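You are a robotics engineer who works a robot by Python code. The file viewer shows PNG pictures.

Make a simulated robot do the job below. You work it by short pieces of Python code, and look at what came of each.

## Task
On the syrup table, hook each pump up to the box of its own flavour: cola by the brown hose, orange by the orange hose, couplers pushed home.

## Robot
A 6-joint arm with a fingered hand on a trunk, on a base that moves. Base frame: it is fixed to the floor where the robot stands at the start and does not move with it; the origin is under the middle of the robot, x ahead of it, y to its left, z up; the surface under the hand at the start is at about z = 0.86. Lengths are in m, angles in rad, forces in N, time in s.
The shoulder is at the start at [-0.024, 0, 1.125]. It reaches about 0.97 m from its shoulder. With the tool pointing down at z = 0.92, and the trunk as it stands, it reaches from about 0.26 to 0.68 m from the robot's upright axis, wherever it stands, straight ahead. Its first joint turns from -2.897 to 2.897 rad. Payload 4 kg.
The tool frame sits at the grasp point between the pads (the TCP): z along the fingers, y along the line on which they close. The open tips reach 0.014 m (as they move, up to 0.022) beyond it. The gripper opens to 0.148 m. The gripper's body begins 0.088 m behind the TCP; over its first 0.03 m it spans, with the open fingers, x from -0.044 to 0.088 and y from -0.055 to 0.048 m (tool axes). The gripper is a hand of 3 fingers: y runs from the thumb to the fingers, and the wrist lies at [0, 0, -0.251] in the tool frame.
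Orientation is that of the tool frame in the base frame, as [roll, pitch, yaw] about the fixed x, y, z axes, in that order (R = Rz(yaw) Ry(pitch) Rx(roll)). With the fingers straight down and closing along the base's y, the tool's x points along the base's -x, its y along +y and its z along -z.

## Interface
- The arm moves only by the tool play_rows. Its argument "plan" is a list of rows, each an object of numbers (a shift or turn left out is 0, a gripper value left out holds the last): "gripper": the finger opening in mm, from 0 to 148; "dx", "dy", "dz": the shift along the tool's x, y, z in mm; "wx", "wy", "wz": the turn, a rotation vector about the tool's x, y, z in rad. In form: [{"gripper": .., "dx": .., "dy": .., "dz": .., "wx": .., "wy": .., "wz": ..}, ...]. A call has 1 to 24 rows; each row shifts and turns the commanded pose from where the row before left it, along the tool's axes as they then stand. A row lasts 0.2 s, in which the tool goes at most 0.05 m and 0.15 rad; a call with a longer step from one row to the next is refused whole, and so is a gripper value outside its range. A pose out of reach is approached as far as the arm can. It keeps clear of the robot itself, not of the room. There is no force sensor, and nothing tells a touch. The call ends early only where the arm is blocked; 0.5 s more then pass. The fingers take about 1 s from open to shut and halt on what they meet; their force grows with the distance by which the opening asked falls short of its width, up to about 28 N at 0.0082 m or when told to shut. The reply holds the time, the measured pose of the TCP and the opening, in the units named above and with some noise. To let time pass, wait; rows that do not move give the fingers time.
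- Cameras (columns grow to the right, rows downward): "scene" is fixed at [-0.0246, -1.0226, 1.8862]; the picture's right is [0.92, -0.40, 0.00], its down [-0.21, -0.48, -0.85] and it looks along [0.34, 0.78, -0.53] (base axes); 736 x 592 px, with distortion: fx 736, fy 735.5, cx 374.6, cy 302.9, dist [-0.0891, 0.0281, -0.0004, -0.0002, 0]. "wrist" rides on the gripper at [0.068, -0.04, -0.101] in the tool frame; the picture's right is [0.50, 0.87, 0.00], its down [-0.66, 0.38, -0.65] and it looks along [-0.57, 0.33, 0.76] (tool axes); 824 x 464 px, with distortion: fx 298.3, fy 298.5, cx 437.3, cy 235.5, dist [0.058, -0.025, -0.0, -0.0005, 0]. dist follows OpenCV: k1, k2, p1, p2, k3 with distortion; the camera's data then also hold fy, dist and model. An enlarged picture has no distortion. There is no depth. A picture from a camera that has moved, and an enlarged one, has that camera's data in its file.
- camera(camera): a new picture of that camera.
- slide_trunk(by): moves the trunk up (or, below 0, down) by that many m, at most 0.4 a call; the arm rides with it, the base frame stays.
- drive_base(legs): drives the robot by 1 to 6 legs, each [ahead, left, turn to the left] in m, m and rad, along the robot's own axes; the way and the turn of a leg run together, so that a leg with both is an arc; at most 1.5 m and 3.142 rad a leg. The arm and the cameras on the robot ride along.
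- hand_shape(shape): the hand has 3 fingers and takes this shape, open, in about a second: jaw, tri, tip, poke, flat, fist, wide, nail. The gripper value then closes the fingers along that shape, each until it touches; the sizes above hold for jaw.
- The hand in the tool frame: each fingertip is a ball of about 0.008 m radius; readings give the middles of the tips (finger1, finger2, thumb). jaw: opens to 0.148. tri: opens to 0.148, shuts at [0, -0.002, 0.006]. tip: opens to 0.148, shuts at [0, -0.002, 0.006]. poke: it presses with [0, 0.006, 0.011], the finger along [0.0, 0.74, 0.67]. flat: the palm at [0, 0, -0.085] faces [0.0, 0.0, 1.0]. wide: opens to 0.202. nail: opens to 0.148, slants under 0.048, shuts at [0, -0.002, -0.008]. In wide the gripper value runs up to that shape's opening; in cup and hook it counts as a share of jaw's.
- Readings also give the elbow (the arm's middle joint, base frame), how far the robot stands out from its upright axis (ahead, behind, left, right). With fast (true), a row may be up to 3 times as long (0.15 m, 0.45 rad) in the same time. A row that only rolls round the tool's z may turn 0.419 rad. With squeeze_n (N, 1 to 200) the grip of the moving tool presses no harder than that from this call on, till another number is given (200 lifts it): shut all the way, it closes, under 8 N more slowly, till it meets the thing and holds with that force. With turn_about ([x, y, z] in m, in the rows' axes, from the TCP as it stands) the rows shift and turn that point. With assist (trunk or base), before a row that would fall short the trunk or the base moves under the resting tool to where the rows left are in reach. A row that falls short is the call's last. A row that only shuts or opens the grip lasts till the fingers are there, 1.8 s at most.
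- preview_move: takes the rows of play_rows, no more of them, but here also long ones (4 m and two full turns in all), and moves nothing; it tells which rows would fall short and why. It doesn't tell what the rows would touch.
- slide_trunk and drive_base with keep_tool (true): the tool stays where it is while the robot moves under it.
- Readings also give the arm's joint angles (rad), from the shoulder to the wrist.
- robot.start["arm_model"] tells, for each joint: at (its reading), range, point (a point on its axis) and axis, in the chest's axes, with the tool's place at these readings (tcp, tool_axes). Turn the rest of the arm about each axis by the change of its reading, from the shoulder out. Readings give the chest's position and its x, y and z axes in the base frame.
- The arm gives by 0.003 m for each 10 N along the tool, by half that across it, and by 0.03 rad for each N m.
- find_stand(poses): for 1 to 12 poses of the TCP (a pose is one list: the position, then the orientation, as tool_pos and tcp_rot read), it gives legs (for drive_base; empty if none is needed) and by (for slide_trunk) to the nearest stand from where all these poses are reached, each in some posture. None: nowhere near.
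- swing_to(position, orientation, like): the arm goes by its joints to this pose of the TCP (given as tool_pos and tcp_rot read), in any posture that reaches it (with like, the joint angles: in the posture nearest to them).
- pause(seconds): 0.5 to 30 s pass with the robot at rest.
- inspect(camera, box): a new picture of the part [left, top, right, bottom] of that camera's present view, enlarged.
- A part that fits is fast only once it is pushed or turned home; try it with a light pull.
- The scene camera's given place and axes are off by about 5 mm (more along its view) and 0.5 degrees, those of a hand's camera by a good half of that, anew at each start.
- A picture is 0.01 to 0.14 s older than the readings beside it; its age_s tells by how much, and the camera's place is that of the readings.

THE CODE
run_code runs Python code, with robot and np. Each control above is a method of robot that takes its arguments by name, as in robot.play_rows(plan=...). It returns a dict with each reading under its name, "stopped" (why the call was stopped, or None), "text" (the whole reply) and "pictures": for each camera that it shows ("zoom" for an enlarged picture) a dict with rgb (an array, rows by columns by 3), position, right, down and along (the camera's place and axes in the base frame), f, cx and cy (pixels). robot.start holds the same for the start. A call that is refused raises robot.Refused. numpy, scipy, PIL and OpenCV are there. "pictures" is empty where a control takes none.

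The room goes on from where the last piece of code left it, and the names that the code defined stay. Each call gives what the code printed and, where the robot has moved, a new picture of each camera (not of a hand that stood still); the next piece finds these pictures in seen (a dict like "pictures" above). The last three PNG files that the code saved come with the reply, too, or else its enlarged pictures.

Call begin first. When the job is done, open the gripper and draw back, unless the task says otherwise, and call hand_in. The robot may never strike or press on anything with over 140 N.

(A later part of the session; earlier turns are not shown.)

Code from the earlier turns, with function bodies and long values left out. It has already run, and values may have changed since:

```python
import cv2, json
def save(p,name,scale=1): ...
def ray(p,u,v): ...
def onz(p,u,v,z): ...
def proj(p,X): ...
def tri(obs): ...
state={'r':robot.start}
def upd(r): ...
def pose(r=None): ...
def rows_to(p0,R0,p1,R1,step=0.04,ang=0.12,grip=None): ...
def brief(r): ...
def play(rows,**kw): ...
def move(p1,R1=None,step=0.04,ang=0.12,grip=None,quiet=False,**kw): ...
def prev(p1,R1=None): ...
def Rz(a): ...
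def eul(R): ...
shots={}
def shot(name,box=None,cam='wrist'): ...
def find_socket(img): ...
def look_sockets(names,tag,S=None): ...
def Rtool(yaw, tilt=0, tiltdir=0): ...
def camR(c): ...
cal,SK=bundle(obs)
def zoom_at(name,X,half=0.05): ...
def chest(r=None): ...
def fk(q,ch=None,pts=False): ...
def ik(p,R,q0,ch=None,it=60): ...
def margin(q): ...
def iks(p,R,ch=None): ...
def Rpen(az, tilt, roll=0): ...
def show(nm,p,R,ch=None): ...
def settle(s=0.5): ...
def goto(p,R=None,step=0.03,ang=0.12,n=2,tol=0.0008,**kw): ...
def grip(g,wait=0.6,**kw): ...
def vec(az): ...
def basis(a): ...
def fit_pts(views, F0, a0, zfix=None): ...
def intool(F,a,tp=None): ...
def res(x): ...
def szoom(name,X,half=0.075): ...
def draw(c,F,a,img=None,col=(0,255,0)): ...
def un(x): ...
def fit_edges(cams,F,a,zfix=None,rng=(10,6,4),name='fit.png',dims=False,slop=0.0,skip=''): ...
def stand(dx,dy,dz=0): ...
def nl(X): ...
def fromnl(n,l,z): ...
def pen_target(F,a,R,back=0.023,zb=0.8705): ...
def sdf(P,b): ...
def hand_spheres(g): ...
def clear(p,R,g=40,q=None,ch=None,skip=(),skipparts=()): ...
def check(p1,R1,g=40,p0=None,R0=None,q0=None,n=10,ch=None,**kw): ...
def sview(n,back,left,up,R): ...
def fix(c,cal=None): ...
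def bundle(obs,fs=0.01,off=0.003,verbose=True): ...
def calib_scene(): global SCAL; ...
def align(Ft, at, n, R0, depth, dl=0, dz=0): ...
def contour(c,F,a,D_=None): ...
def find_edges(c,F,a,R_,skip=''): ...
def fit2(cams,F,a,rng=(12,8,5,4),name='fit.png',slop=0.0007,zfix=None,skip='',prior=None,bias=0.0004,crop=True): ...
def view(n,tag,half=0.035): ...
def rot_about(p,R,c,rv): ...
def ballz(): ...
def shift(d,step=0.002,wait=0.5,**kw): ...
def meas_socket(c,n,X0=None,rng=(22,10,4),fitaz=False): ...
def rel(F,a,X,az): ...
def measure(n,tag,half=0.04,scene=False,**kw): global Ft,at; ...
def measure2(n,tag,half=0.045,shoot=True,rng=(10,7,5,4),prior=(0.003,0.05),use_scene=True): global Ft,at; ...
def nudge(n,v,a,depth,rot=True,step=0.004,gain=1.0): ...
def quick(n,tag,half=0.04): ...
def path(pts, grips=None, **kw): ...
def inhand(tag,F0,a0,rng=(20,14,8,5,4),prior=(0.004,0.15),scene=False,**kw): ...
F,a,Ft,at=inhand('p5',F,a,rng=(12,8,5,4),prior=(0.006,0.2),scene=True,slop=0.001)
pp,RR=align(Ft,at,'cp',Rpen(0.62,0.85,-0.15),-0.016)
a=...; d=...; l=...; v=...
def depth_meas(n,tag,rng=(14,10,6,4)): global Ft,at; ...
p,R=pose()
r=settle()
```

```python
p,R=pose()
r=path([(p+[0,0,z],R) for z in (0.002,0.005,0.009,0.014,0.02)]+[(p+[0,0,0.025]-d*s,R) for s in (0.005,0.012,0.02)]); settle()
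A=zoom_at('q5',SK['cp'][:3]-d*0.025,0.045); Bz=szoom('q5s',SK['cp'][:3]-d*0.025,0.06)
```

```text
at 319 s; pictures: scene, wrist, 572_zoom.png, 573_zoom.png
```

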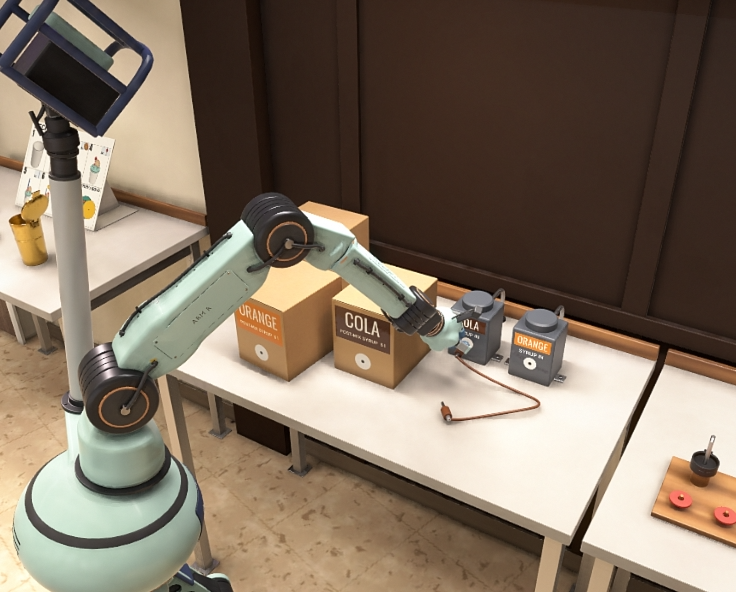

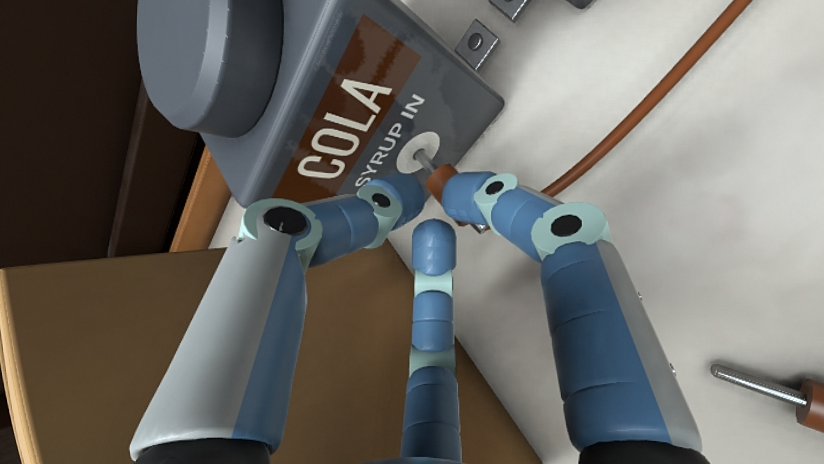

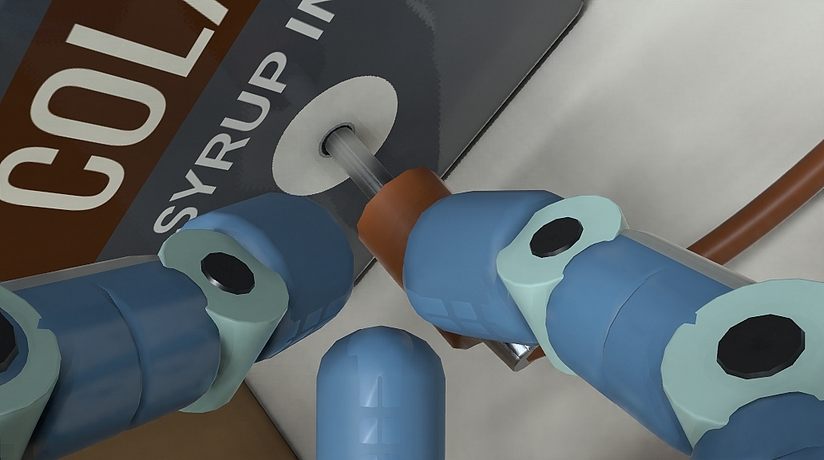

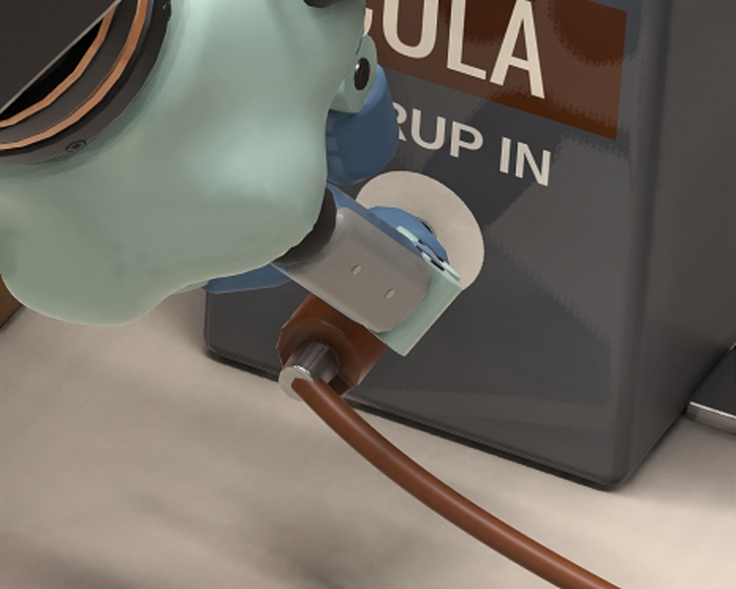

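```python
X,az=meas_socket(A,'cp'); dd=SK['cp'][:3]-X; A['position']=A['position']+dd
F,a=fit_pts([(A,dict(fer=(527,358))),(Bz,dict(fer=(298,382),back=(320,355)))],SK['cp'][:3]-d*0.02,d)
F0=SK['cp'][:3]-d*0.02+[0,0,-0.001]
F,a=fit2([A,Bz],F0,d+[0,0,0.05],rng=(16,12,8,5,4),skip='t',slop=0.0004,prior=(0.004,0.1)); rel(F,a,SK['cp'][:3],az); print('gap',(SK['cp'][:3]-F)@d)
Fin,ain=F,a
def cage(F,a,tilt,roll,behind):
    az=np.arctan2(a[1],a[0]); R=Rpen(az,tilt+np.arcsin(a[2]),roll)
    return F-a*behind-R@np.array([0,0.001,0.005]),R
for tilt in (1.1,1.25,1.4):
  for roll in (0,0.2,-0.2):
    p1,R1=cage(F,d,tilt,roll,0.02); c=check(p1,R1,40); p2=p1+d*0.02; c2=check(p2,R1,16,p1,R1,c['q']); print(tilt,roll,c,c2['clear'],c2['margin'])
```

```text
socket [0.7161 0.1868 0.9144] az 0.622 d [ 0.1 -0.7  1.8] n 62 med 0.07
fit F [0.7004 0.1751 0.913 ] az 0.629 el 0.024 sd [0.5 0.9 1.2] [0.01  0.019] cost 17.3 n [42, 36] nuis [[-0.2, 0.2, 0.1, -0.1, -0.1, -0.2, -0.0, 0.0, 0.1], [0.3, -0.2, -0.1, -0.0, 0.2, 0.3, 0.0, 0.0, -0.2]]
tip rel hole mm (depth,left,up) [10.4 -0.8  1.2] yaw err 0.007 el 0.024
gap 0.019896982463937424
1.1 0 {'clear': (0.021, 'cp', 'tip'), 'margin': 0.69, 'jump': 0.09, 'err': 0.0, 'q': array([0.02, 0.84, 0.  , 1.61, 2.17, 0.71, 0.51])} (0.007, 'cp', 'tip') 0.69
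1.1 0.2 {'clear': (0.021, 'cp', 'tip'), 'margin': 0.86, 'jump': 0.06, 'err': 0.0, 'q': array([0.05, 0.87, 0.  , 1.55, 2.  , 0.76, 0.83])} (0.007, 'cp', 'tip') 0.87
1.1 -0.2 {'clear': (0.021, 'cp', 'tip'), 'margin': 0.48, 'jump': 0.14, 'err': 0.0, 'q': array([-0.02,  0.83,  0.  ,  1.66,  2.39,  0.68,  0.16])} (0.007, 'cp', 'tip') 0.48
1.25 0 {'clear': (0.023, 'cp', 'tip'), 'margin': 0.56, 'jump': 0.15, 'err': 0.0, 'q': array([0.03, 0.9 , 0.  , 1.63, 2.3 , 0.9 , 0.37])} (0.009, 'cp', 'tip') 0.56
1.25 0.2 {'clear': (0.023, 'cp', 'tip'), 'margin': 0.67, 'jump': 0.11, 'err': 0.0, 'q': array([0.06, 0.92, 0.  , 1.58, 2.19, 0.92, 0.64])} (0.009, 'cp', 'tip') 0.67
1.25 -0.2 {'clear': (0.023, 'cp', 'tip'), 'margin': 0.44, 'jump': 0.19, 'err': 0.0, 'q': array([0.01, 0.89, 0.  , 1.67, 2.42, 0.89, 0.1 ])} (0.009, 'cp', 'tip') 0.44
1.4 0 {'clear': (0.024, 'cp', 'tip'), 'margin': 0.48, 'jump': 0.2, 'err': 0.0, 'q': array([0.04, 0.98, 0.  , 1.62, 2.38, 1.09, 0.29])} (0.011, 'cp', 'tip') 0.48
1.4 0.2 {'clear': (0.019, 'table', 'knuckle'), 'margin': 0.54, 'jump': 0.17, 'err': 0.0, 'q': array([0.06, 0.99, 0.  , 1.59, 2.33, 1.09, 0.52])} (0.011, 'cp', 'tip') 0.53
1.4 -0.2 {'clear': (0.019, 'table', 'knuckle'), 'margin': 0.43, 'jump': 0.24, 'err': 0.0, 'q': array([0.03, 0.97, 0.  , 1.64, 2.44, 1.09, 0.06])} (0.011, 'cp', 'tip') 0.42
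at 319 s; pictures: fit.png
```

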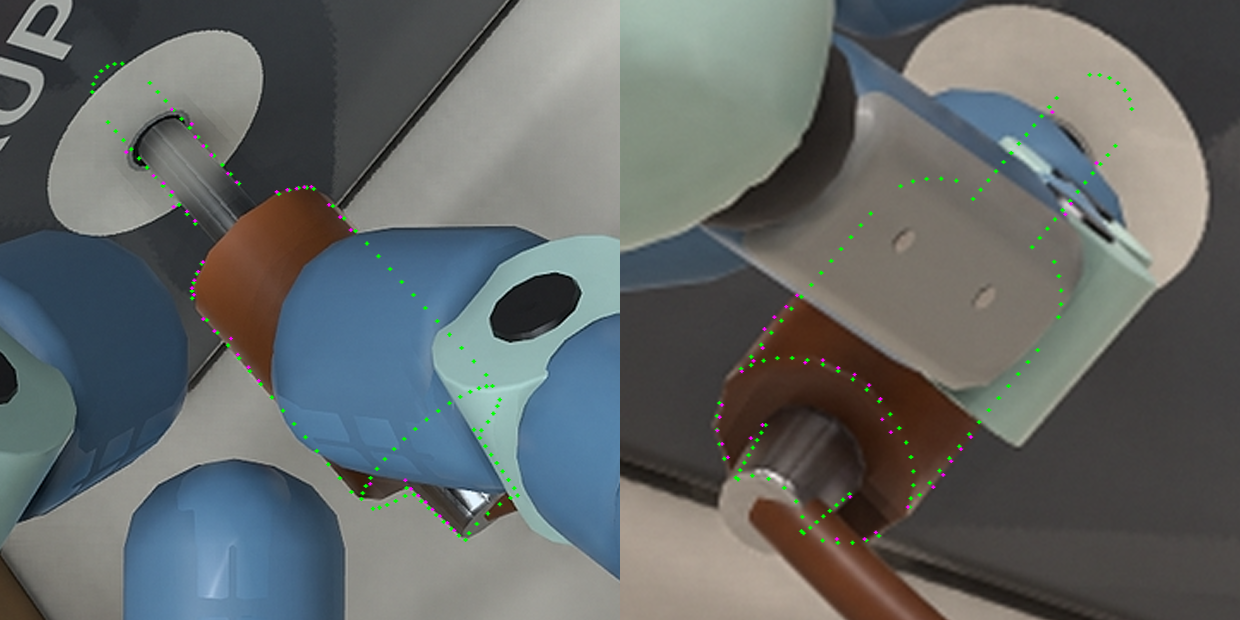

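```python
Fin=SK['cp'][:3]-d*0.020+[0,0,0.002]   # +2 mm: the arm reads that much high here
p1,R1=cage(Fin,d,1.25,0,0.020)
p,R=pose(); move(p-d*0.015+[0,0,0.01],R,quiet=True)
grip(42,0.8,squeeze_n=25)
print(check(p1+[0,0,0.04],R1,42)); move(p1+[0,0,0.04],R1,ang=0.08); settle()
goto(p1,R1,step=0.004,n=1)
A=zoom_at('r1',Fin-d*0.012,0.045); Bz=szoom('r1s',Fin-d*0.01,0.06)
X,az=meas_socket(A,'cp')
F,a=fit2([A],X-d*0.02,d,skip='t',prior=(0.002,0.03)); rel(F,a,X,az); Ft,at=intool(F,a); print('axis at finger plane',np.round((Ft+at*(0.005-Ft[2])/at[2])*1000,1),'behind',(Ft[2]-0.005)/at[2])
save(np.hstack([A['rgb'],cv2.resize(Bz['rgb'],(575,A['rgb'].shape[0]))]),'raw.png')
```

```text
grip 42 w 0.0412 [[25.7, 14.9, 6.5], [-24.9, 15.2, 5.6], [0.0, -29.2, 6.8]]
{'clear': (0.025, 'cp', 'tip'), 'margin': 0.59, 'jump': 0.13, 'err': 0.0, 'q': array([0.03, 0.81, 0.  , 1.67, 2.27, 0.86, 0.43])}
t 322.8 pos [0.6803, 0.1604, 0.9561] rot [-1.894, -0.006, -0.944] w 0.0412 q [0.035, 0.815, 0.0, 1.66, 2.265, 0.859, 0.424] stopped None
t 327.2 pos [0.6804, 0.162, 0.9171] rot [-1.889, 0.0, -0.949] w 0.0419 q [0.03, 0.902, 0.0, 1.625, 2.311, 0.895, 0.374] stopped None
socket [0.7164 0.1867 0.9141] az 0.623 d [ 0.4 -0.9  1.5] n 58 med 0.08
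fit F [0.7005 0.1741 0.9134] az 0.656 el 0.03 sd [0.9 1.4 1. ] [0.013 0.015] cost 9.1 n [50] nuis [[0.0, -0.1, -0.1, -0.2, 0.2, -0.1, 0.0, 0.1, 0.1]]
tip rel hole mm (depth,left,up) [10.   0.1  0.3] yaw err 0.034 el 0.030
in tool: face [ 1.9 -3.8 23.4] axis [-0.034 -0.341  0.939] tip [  0.8 -14.2  51.8]
axis at finger plane [2.6 2.9 5. ] behind 0.01956314029546629
at 327 s; pictures: scene, wrist, fit.png, raw.png
```

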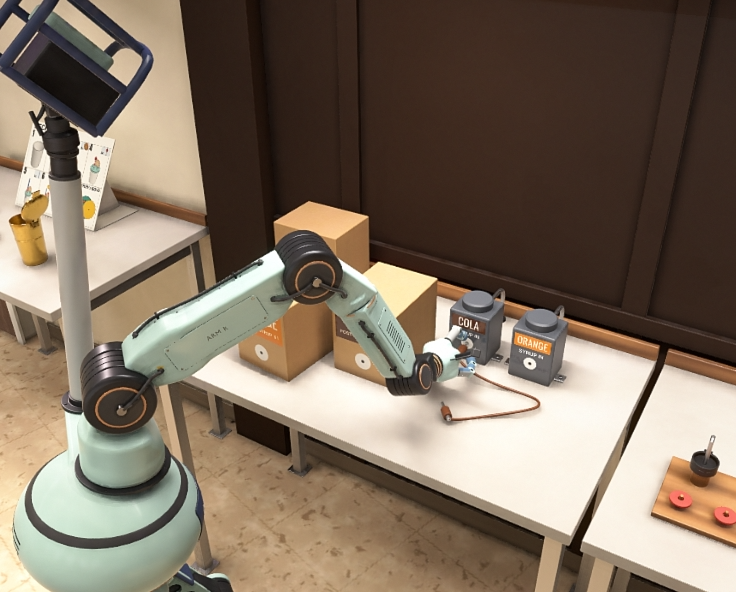

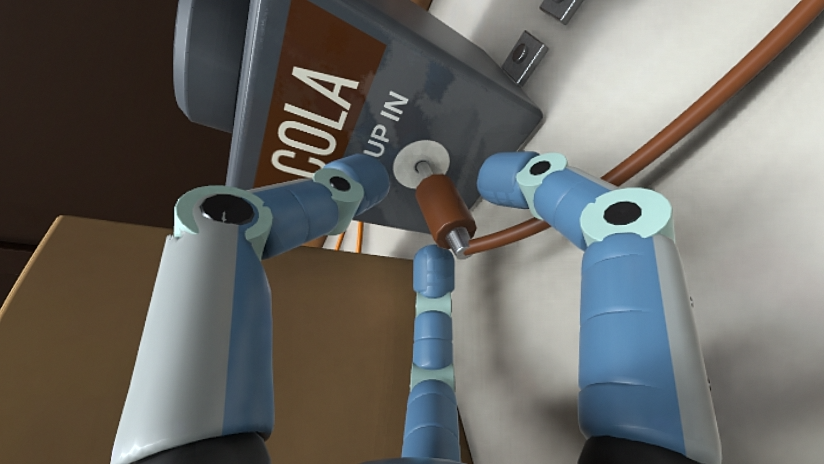

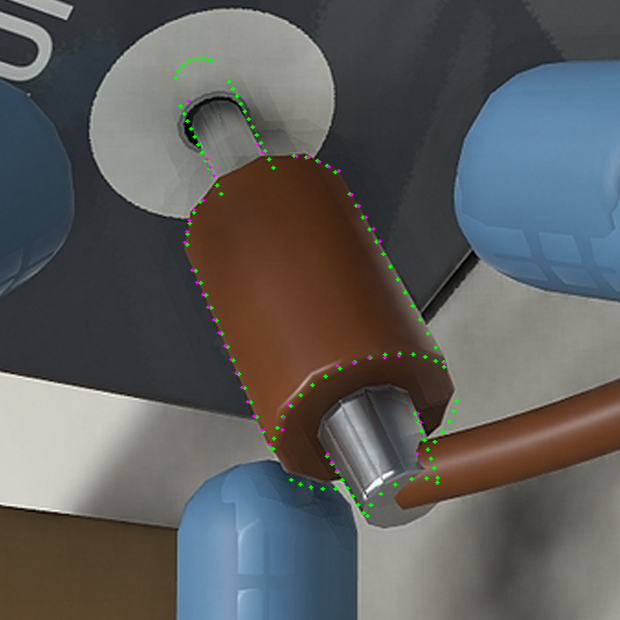

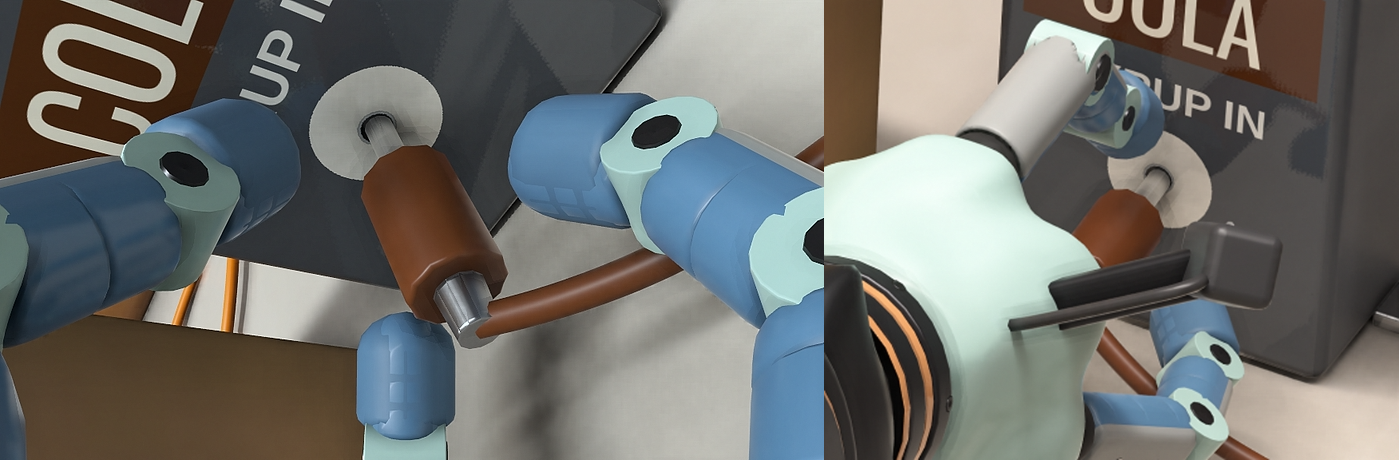

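```python
def center_on_axis(X,d,y0=0.001):
    p,R=pose(); Xt=R.T@(X-p); dt=R.T@d; e=Xt+dt*(0.005-Xt[2])/dt[2]-np.array([0,y0,0.005]); e=e-(e@dt)*dt
    print('offset',np.round(e*1000,1)); return R@e
e=center_on_axis(X,d); shift(e)
grip(0,0.5,squeeze_n=25)
def gapm(n,tag,g0,rng=(16,10,6,4)):
    d=vec(SK[n][3]); A=zoom_at(tag,SK[n][:3]-d*(0.012+g0/2),0.042); X,az=meas_socket(A,n)
    F,a=fit2([A],X-d*g0,d,skip='tp',prior=(0.004,0.02),rng=rng)
    # slide the estimate along the line of sight onto the socket axis
    o=A['position']; r=(F-a*0.015)-o; r/=np.linalg.norm(r); M=np.stack([r,-d],1); s=np.linalg.lstsq(M,X-o,rcond=None)[0]
    print('gap free %.1f  on-axis %.1f'%(1000*(X-F)@d,-1000*(s[1]+0.015))); intool(F,a); save(A,'raw.png'); return (X-F)@d
g=gapm('cp','r2',0.02)
p,R=pose()
r=path([(p+d*s,R) for s in np.linspace(0.002,0.010,5)]); r=settle(); brief(r); print(r['fingertips'],'advance',(pose()[0]-p)@d)
g=gapm('cp','r3',0.015,rng=(30,20,12,6,4))
```

```text
offset [1.  0.5 0.2]
grip 0 w 0.0103 [[8.4, 2.7, 3.5], [-17.7, 10.1, 5.1], [-0.1, -5.5, 4.3]]
socket [0.7162 0.1853 0.9133] az 0.623 d [ 0.2 -2.2  0.7] n 49 med 0.09
fit F [0.6982 0.1735 0.9105] az 0.634 el 0.007 sd [1.1 3.  2.3] [0.019 0.019] cost 3.8 n [11] nuis [[-0.1, -0.0, -0.1, -0.0, -0.0, 0.1, 0.0, 0.0, 0.1]]
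gap free 21.6  on-axis 23.9
in tool: face [-1.7 -0.1 22.3] axis [-0.016 -0.319  0.948] tip [-2.2 -9.8 51. ]
t 332.9 pos [0.6887, 0.167, 0.9177] rot [-1.884, 0.001, -0.946] w 0.007 q [0.023, 0.913, 0.0, 1.592, 2.307, 0.881, 0.389] stopped None
[[0.0119, 0.0037, 0.005], [-0.0128, -0.0001, 0.0053], [0.0006, -0.0096, 0.0058]] advance 0.009726218685784434
socket [0.7148 0.1848 0.9142] az 0.624 d [-1.3 -2.7  1.6] n 34 med 0.09
fit F [0.7    0.1737 0.9114] az 0.631 el 0.015 sd [0.9 2.1 1.6] [0.017 0.017] cost 5.4 n [21] nuis [[-0.1, -0.1, -0.1, 0.0, 0.3, 0.2, 0.0, 0.0, 0.0]]
gap free 18.5  on-axis 20.0
in tool: face [ 1.2  2.  14.4] axis [-0.006 -0.322  0.947] tip [ 1.  -7.8 43.1]
at 333 s; pictures: scene, wrist, fit.png, raw.png
```

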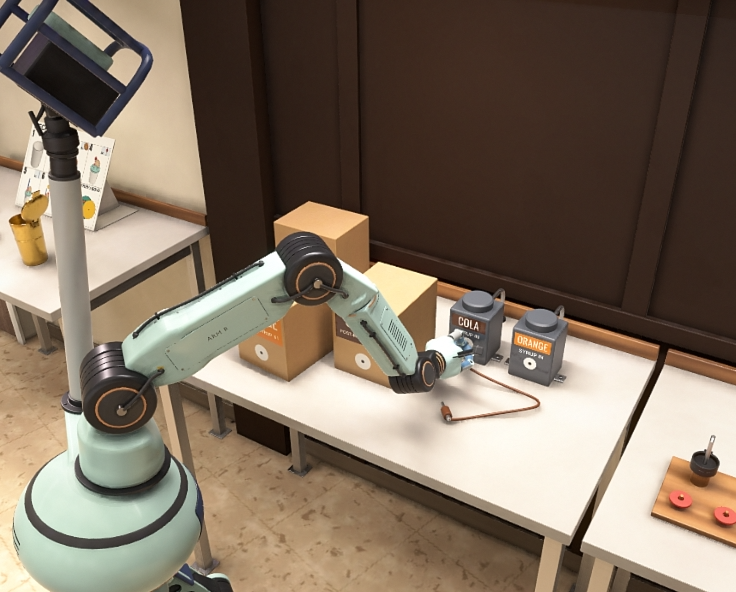

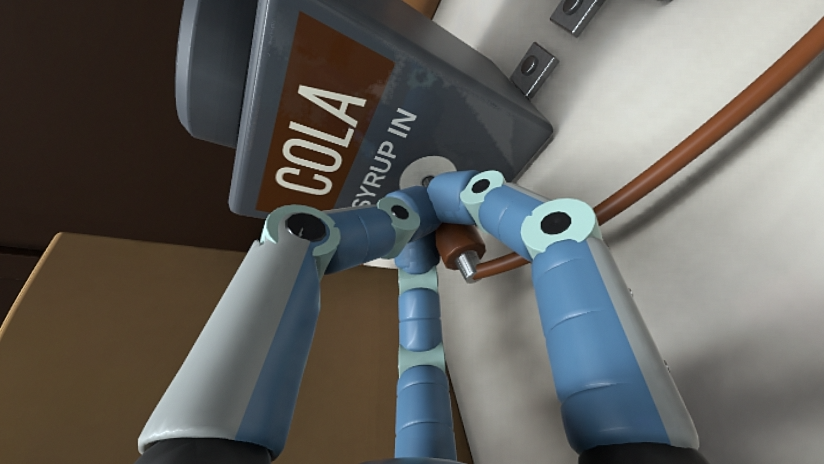

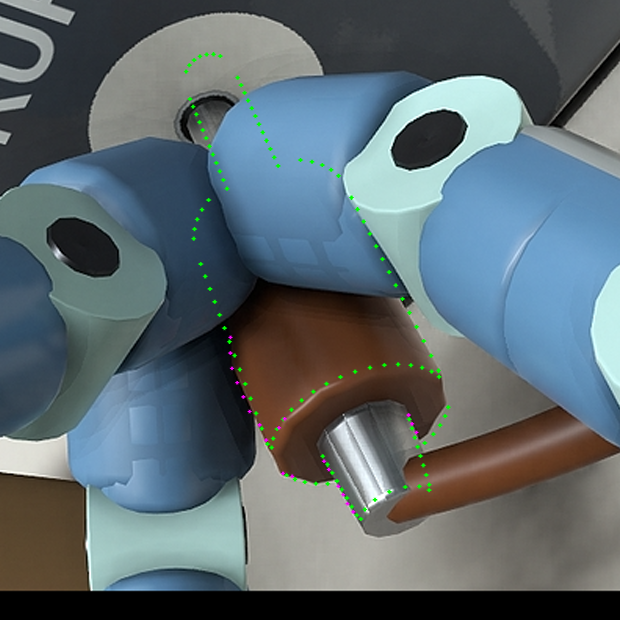

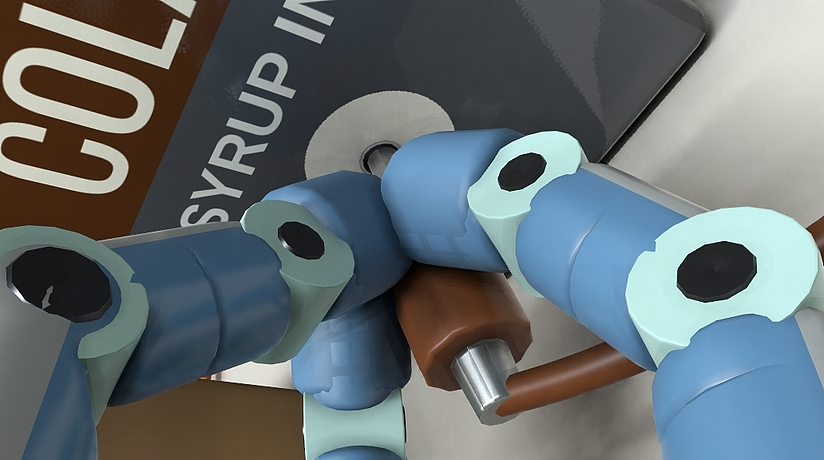

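```python
p,R=pose()
r=path([(p+[0,0,z],R) for z in (0.002,0.005,0.009,0.014,0.02,0.028)]+[(p+[0,0,0.03]-d*s,R) for s in (0.01,0.03,0.055)]); r=settle(); print(r['fingertips'])
A=zoom_at('r4',SK['cp'][:3]-d*0.025,0.045); Bz=szoom('r4s',SK['cp'][:3]-d*0.025,0.06)
```

```text
[[0.0042, 0.0045, 0.0042], [-0.0062, 0.0011, 0.0047], [0.0001, -0.0057, 0.0037]]
at 336 s; pictures: scene, wrist, 602_zoom.png, 603_zoom.png
```

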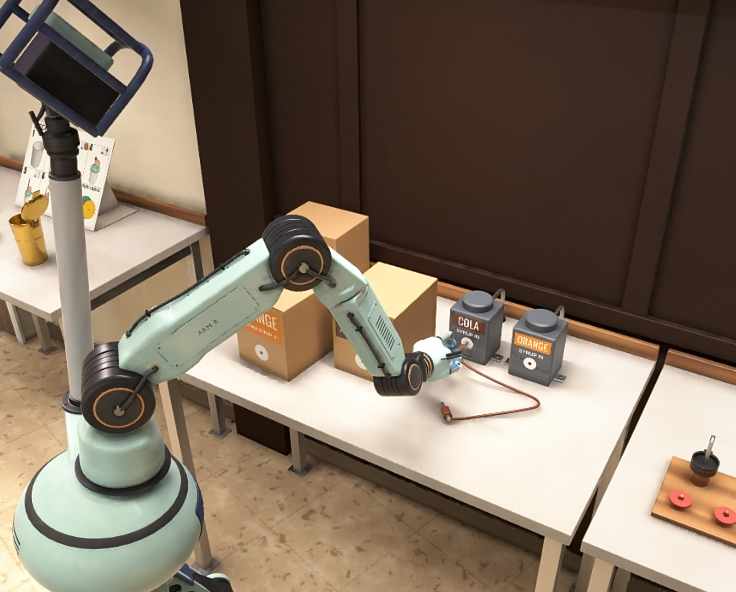

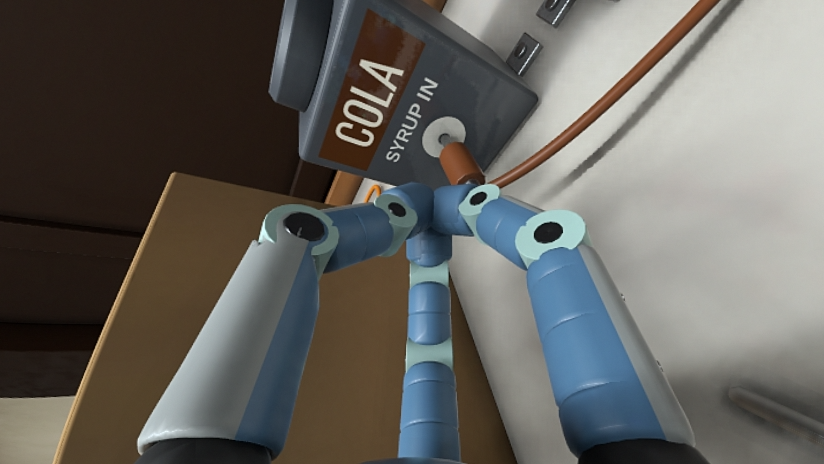

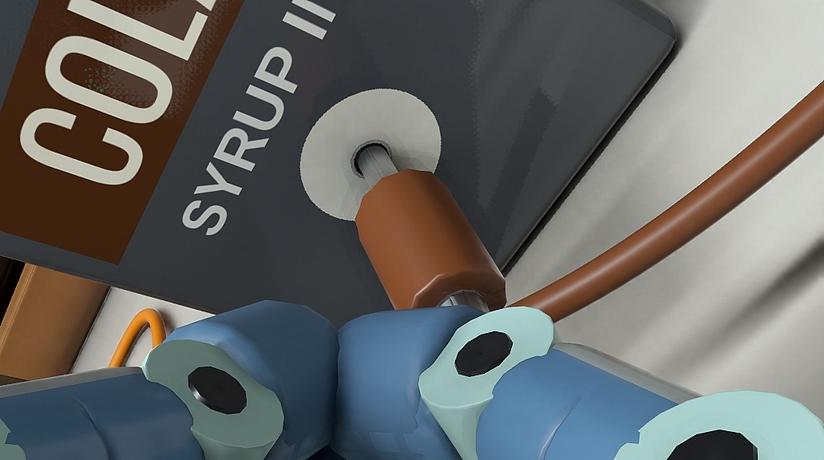

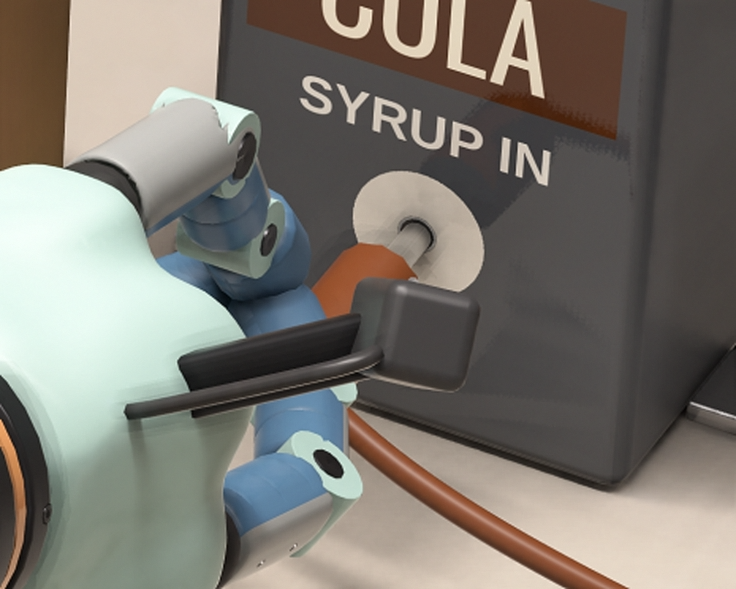

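```python
g=gapm('cp','r5',0.018,rng=(20,12,8,5,4))
def pushpose(n,back,tilt=1.4,roll=0,X=None):
    d=vec(SK[n][3]); R=Rpen(SK[n][3],tilt,roll); X=SK[n][:3] if X is None else X
    return X-d*back-R@np.array([0,0,0.011]),R
p1,R1=pushpose('cp',0.02+0.042+0.008,X=SK['cp'][:3]+[0,0,0.0015])
c=check(p1,R1,0); print(c); print(check(p1+d*0.04,R1,0,p1,R1,c['q']))
```

```text
socket [0.7143 0.1858 0.9146] az 0.624 d [-1.8 -1.8  2. ] n 56 med 0.06
fit F [0.6984 0.1738 0.9143] az 0.622 el 0.014 sd [1.3 2.  1.5] [0.009 0.013] cost 5.5 n [41] nuis [[-0.0, -0.0, -0.0, -0.0, 0.4, 0.4, 0.0, 0.1, -0.0]]
gap free 19.9  on-axis 20.2
in tool: face [-0.1 10.5 73.3] axis [ 0.    -0.326  0.946] tip [-1.000e-01  6.000e-01  1.019e+02]
{'clear': (0.032, 'table', 'knuckle'), 'margin': 0.5, 'jump': 0.02, 'err': 0.0, 'q': array([0.08, 0.94, 0.  , 1.72, 2.36, 1.15, 0.25])}
{'clear': (0.029, 'cp', 'tip'), 'margin': 0.48, 'jump': 0.01, 'err': 0.0, 'q': array([0.04, 0.98, 0.  , 1.6 , 2.38, 1.08, 0.3 ])}
at 336 s; pictures: fit.png, raw.png
```

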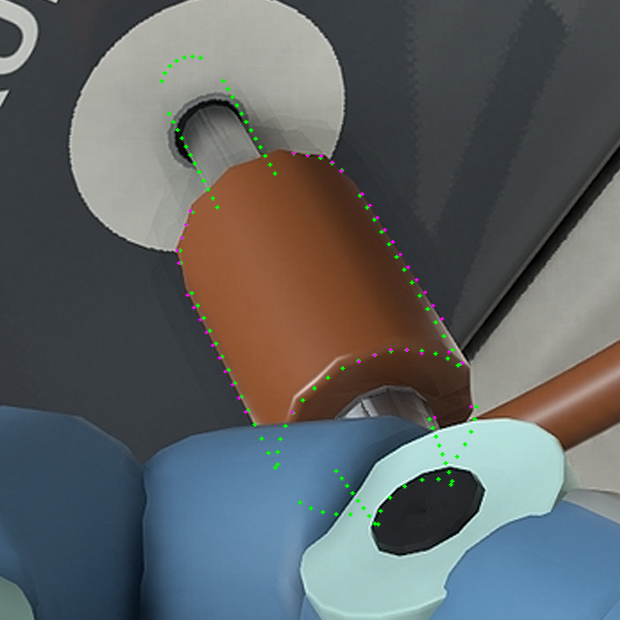

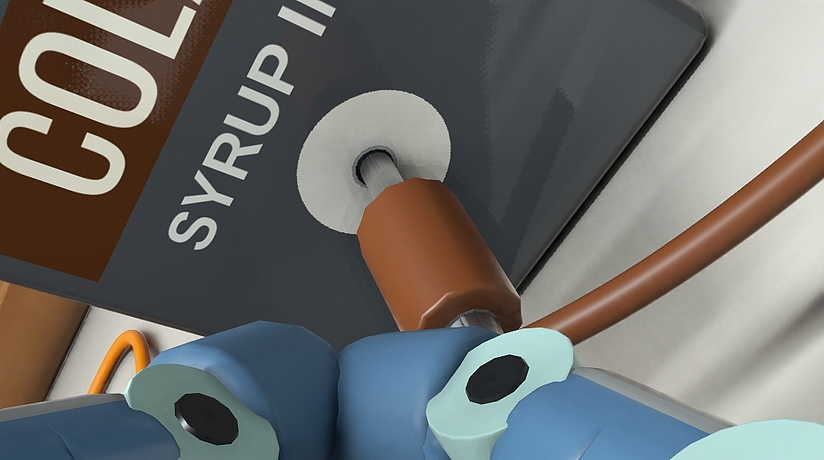

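```python
grip(14,0.5); grip(0,0.5,squeeze_n=20)
move(p1+[0,0,0.02],R1,ang=0.06,step=0.01,quiet=True)
goto(p1,R1,step=0.005,n=1)
A=zoom_at('s0',SK['cp'][:3]-d*0.03,0.05); X,az=meas_socket(A,'cp',X0=SK['cp'][:3]+[-0.001,-0.001,0.002])
p,R=pose(); pocket=np.mean(state['r']['fingertips'],0)*[1,1,0]+[0,0,0.011]; e=X-(p+R@pocket); print('pocket to hole',np.round([e@d,e@l,e[2]],4),pocket)
```

```text
grip 14 w 0.0142 [[12.8, 7.9, 6.7], [-12.5, 8.2, 5.4], [0.0, -14.6, 5.9]]
grip 0 w 0.0001 [[5.5, 2.8, 5.8], [-5.5, 4.3, 6.4], [0.0, -4.7, 5.9]]
t 343.1 pos [0.6519, 0.1404, 0.9153] rot [-1.735, 0.004, -0.94] w 0.0001 q [0.086, 0.948, 0.0, 1.716, 2.354, 1.159, 0.26] stopped None
socket [0.714  0.1867 0.9127] az 0.624 d [-2.  -0.9  0.1] n 54 med 0.08
pocket to hole [ 0.0667  0.0011 -0.    ] [0.     0.0008 0.011 ]
at 343 s; pictures: scene, wrist, 617_zoom.png
```

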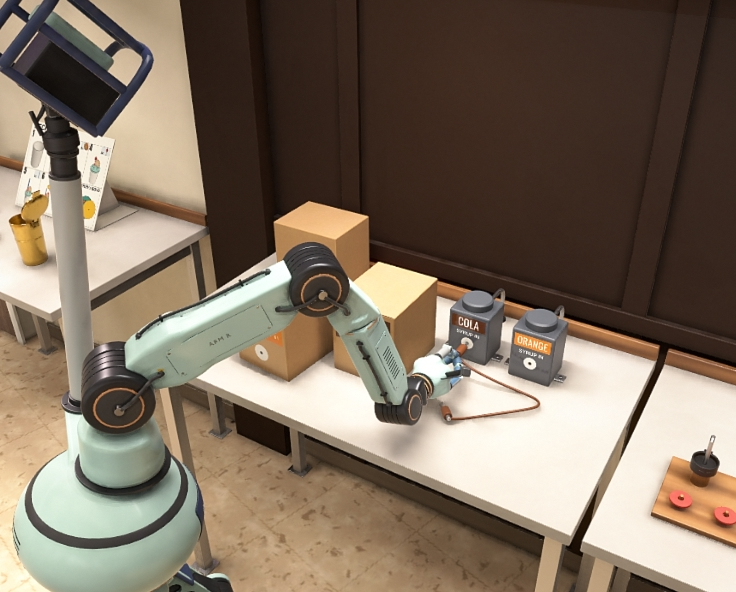

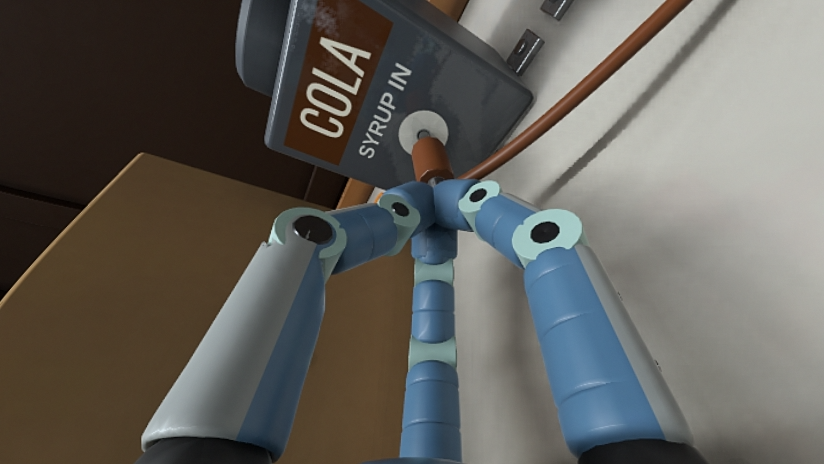

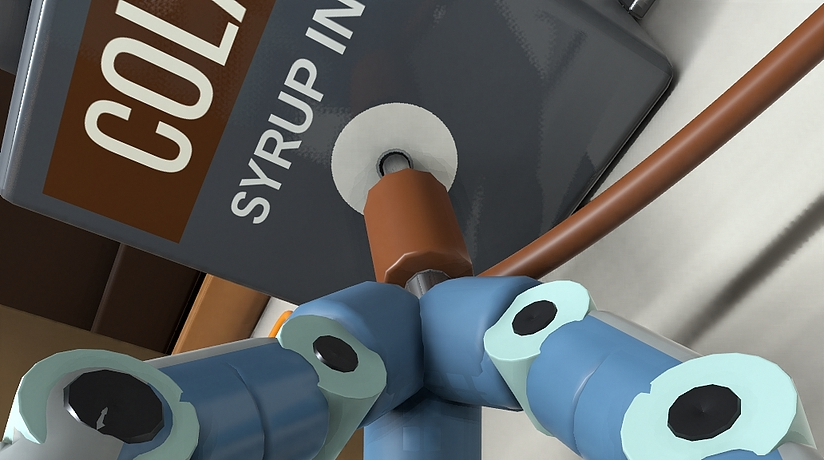

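```python
def push(n,dist,lat=np.zeros(3),step=0.002,**kw):
    d=vec(SK[n][3]); p,R=pose()
    r=path([(p+lat+d*s,R) for s in np.linspace(0,dist,int(abs(dist)/step)+1)[1:]],**kw); r=settle(); brief(r)
    print(r['fingertips'],'advance %.1f of %.1f'%(1000*(pose()[0]-p)@d,1000*dist)); return r
push('cp',0.012,lat=l*0.001)
g=gapm('cp','s1',0.018,rng=(20,12,8,5,4))
```

```text
t 345.2 pos [0.6585, 0.1487, 0.9169] rot [-1.735, 0.004, -0.94] w 0.0001 q [0.072, 0.956, 0.0, 1.686, 2.361, 1.138, 0.271] stopped None
[[0.0055, 0.0028, 0.0058], [-0.0055, 0.0043, 0.0064], [0.0, -0.0047, 0.0059]] advance 10.2 of 12.0
socket [0.7144 0.1853 0.9132] az 0.624 d [-1.6 -2.2  0.5] n 53 med 0.1
fit F [0.7    0.1734 0.9136] az 0.63 el 0.012 sd [1.5 2.3 1.1] [0.012 0.013] cost 1.7 n [33] nuis [[0.0, -0.0, 0.0, -0.0, 0.1, 0.0, 0.0, -0.0, 0.1]]
gap free 18.7  on-axis 17.0
in tool: face [ 4.6 -4.6 47.9] axis [ 0.001 -0.176  0.984] tip [ 4.6 -9.9 77.8]
at 345 s; pictures: scene, wrist, fit.png, raw.png
```

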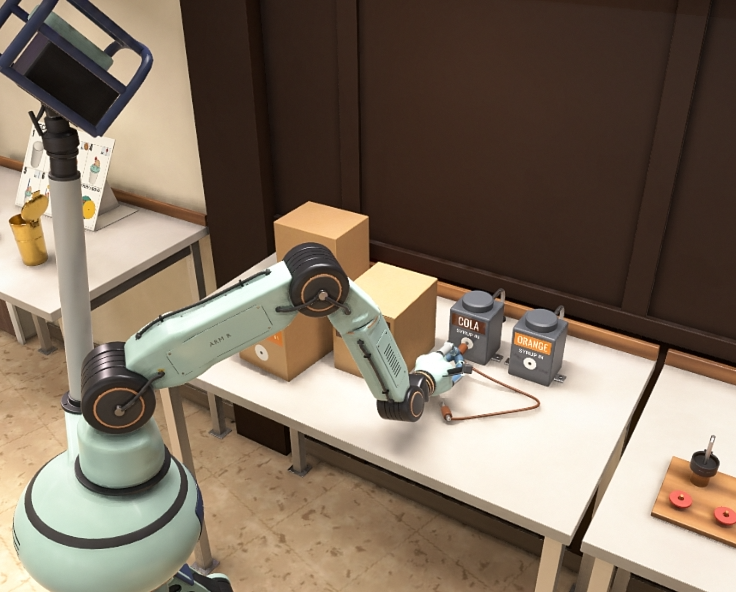

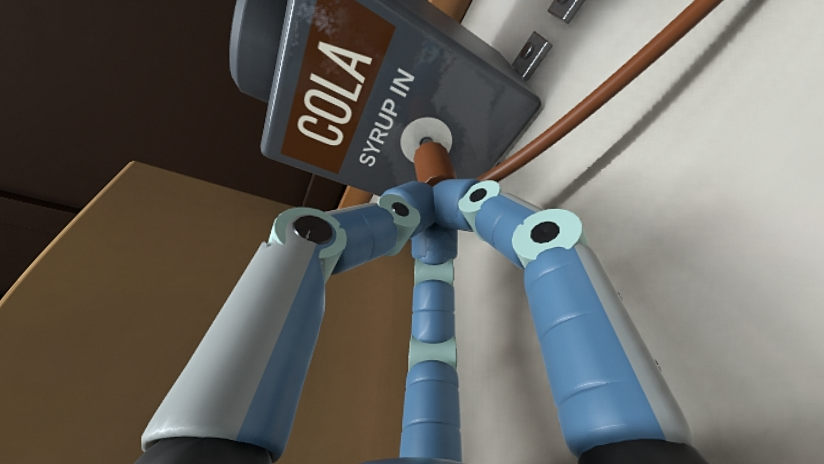

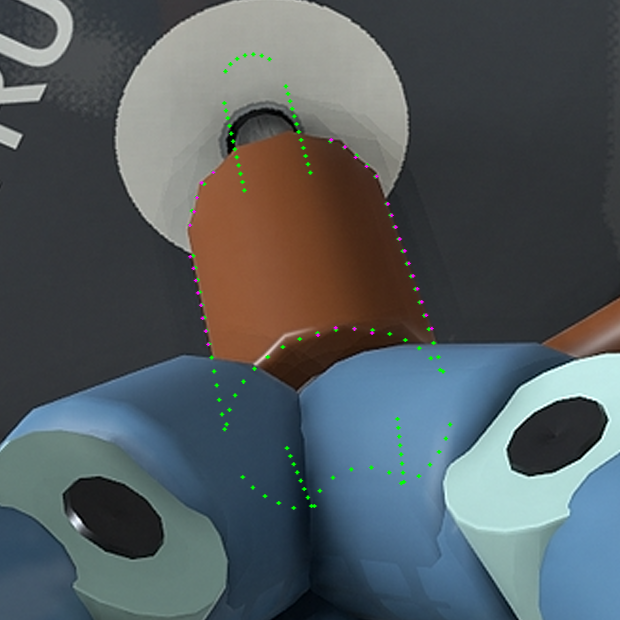

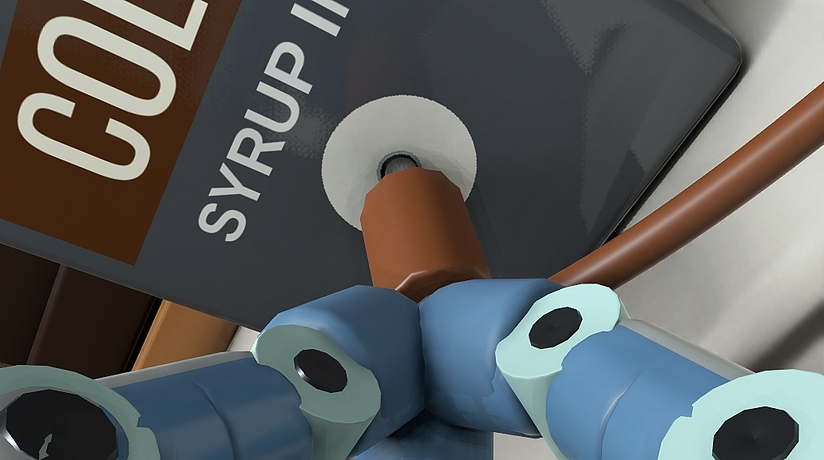

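```python
def pocket_err(n,tag,X0=None):
    d=vec(SK[n][3]); l=vec(SK[n][3]+np.pi/2)
    X,az=meas_socket(fix(shots[tag]),n,X0=X0); p,R=pose(); pocket=np.mean(state['r']['fingertips'],0)*[1,1,0]+[0,0,0.011]; e=X-(p+R@pocket)
    print('pocket to hole',np.round(np.array([e@d,e@l,e[2]])*1000,1)); return e-(e@d)*d
e=pocket_err('cp','s1')
push('cp',0.010,lat=e*0.8)
g=gapm('cp','s2',0.009,rng=(20,12,8,5,4)); e=pocket_err('cp','s2')
Bz=szoom('s2s',SK['cp'][:3]-d*0.025,0.06); save(Bz,'t.png')
```

```text
socket [0.7144 0.1853 0.9132] az 0.624 d [-1.6 -2.2  0.5] n 53 med 0.1
pocket to hole [56.  -3.1 -1.1]
t 347.0 pos [0.6637, 0.1496, 0.9167] rot [-1.737, 0.006, -0.938] w 0.0001 q [0.068, 0.963, 0.0, 1.663, 2.358, 1.126, 0.284] stopped None
[[0.0055, 0.0028, 0.0058], [-0.0053, 0.003, 0.0055], [-0.0003, -0.0058, 0.0063]] advance 4.7 of 10.0
socket [0.7141 0.1864 0.9122] az 0.624 d [-1.9 -1.2 -0.4] n 53 med 0.08
fit F [0.7047 0.179  0.912 ] az 0.632 el 0.01 sd [1.5 2.3 1.1] [0.012 0.013] cost 2.5 n [33] nuis [[-0.1, -0.1, -0.0, -0.0, 0.3, 0.0, -0.0, 0.0, 0.0]]
gap free 11.9  on-axis 11.7
in tool: face [ 0.6 -3.7 50.6] axis [ 0.    -0.175  0.985] tip [ 0.6 -9.  80.4]
socket [0.7141 0.1864 0.9122] az 0.624 d [-1.9 -1.2 -0.4] n 53 med 0.08
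pocket to hole [51.6  0.2 -2.6]
at 347 s; pictures: scene, wrist, fit.png, raw.png, t.png
```

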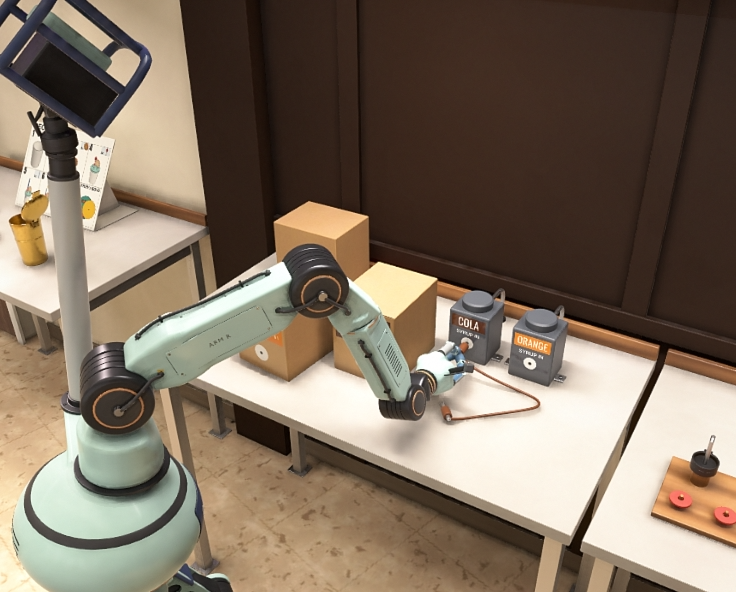

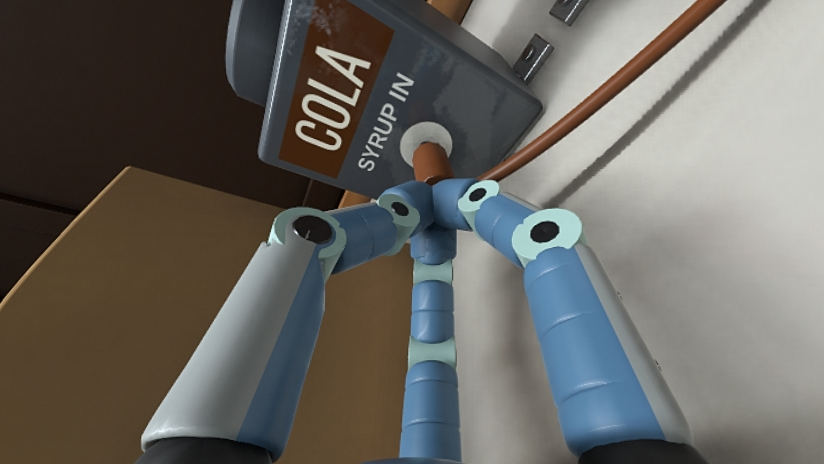

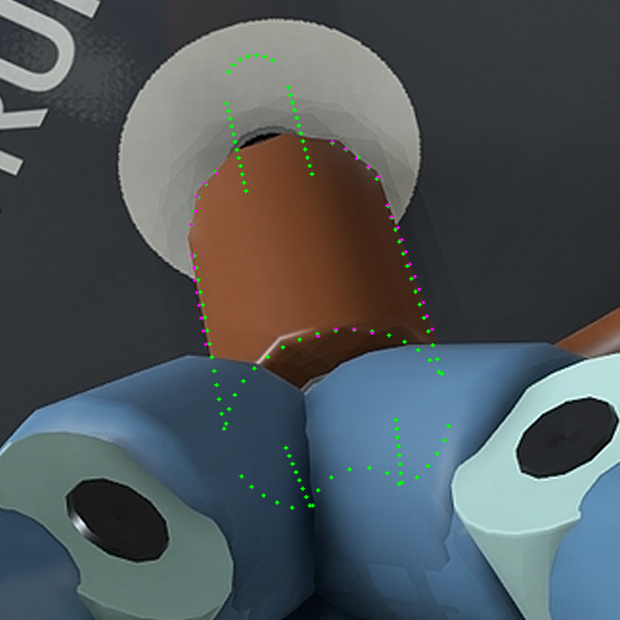

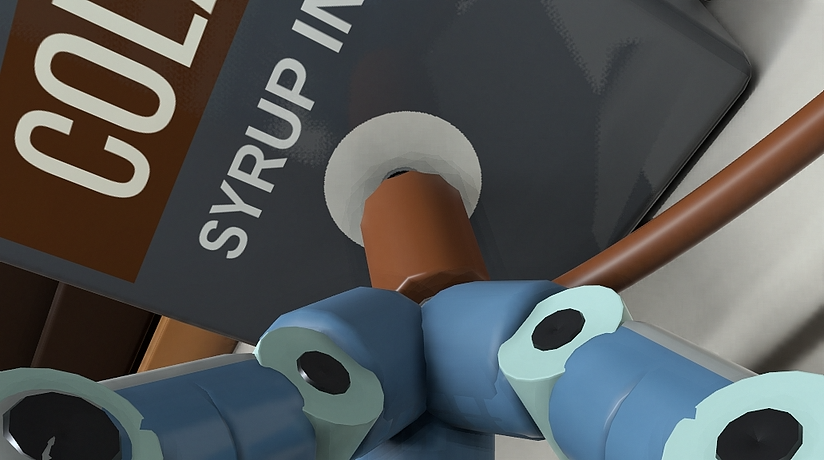

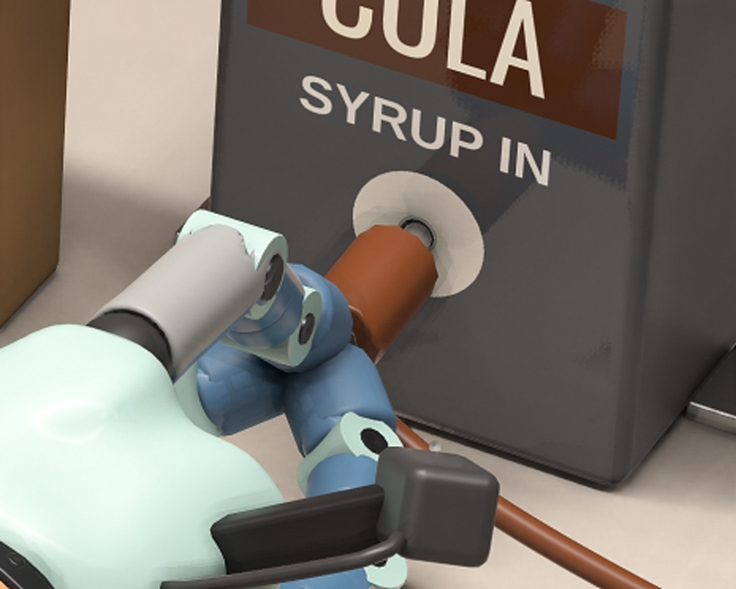

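```python
push('cp',0.016,lat=e*0.8)
g=gapm('cp','s3',0.002,rng=(20,12,8,5,4)); e=pocket_err('cp','s3')
Bz=szoom('s3s',SK['cp'][:3]-d*0.025,0.06); save(Bz,'t.png')
```

```text
t 349.3 pos [0.6715, 0.1567, 0.9138] rot [-1.737, 0.006, -0.934] w 0.0001 q [0.054, 0.983, 0.0, 1.62, 2.36, 1.103, 0.3] stopped None
[[0.0063, 0.0022, 0.005], [-0.0049, 0.002, 0.0049], [-0.0003, -0.0058, 0.0063]] advance 10.5 of 16.0
socket [0.7145 0.1841 0.9137] az 0.624 d [-1.5 -3.4  1.1] n 50 med 0.14
fit F [0.7134 0.1821 0.9141] az 0.635 el 0.012 sd [1.5 2.4 1.1] [0.013 0.014] cost 2.9 n [28] nuis [[0.0, -0.0, 0.0, -0.0, 0.1, 0.0, -0.0, -0.0, -0.0]]
gap free 2.1  on-axis 0.8
in tool: face [ 4.5 -8.4 48. ] axis [ 0.002 -0.177  0.984] tip [  4.5 -13.7  77.8]
socket [0.7145 0.1841 0.9137] az 0.624 d [-1.5 -3.4  1.1] n 50 med 0.14
pocket to hole [40.  -2.7  1.2]
at 349 s; pictures: scene, wrist, fit.png, raw.png, t.png
```

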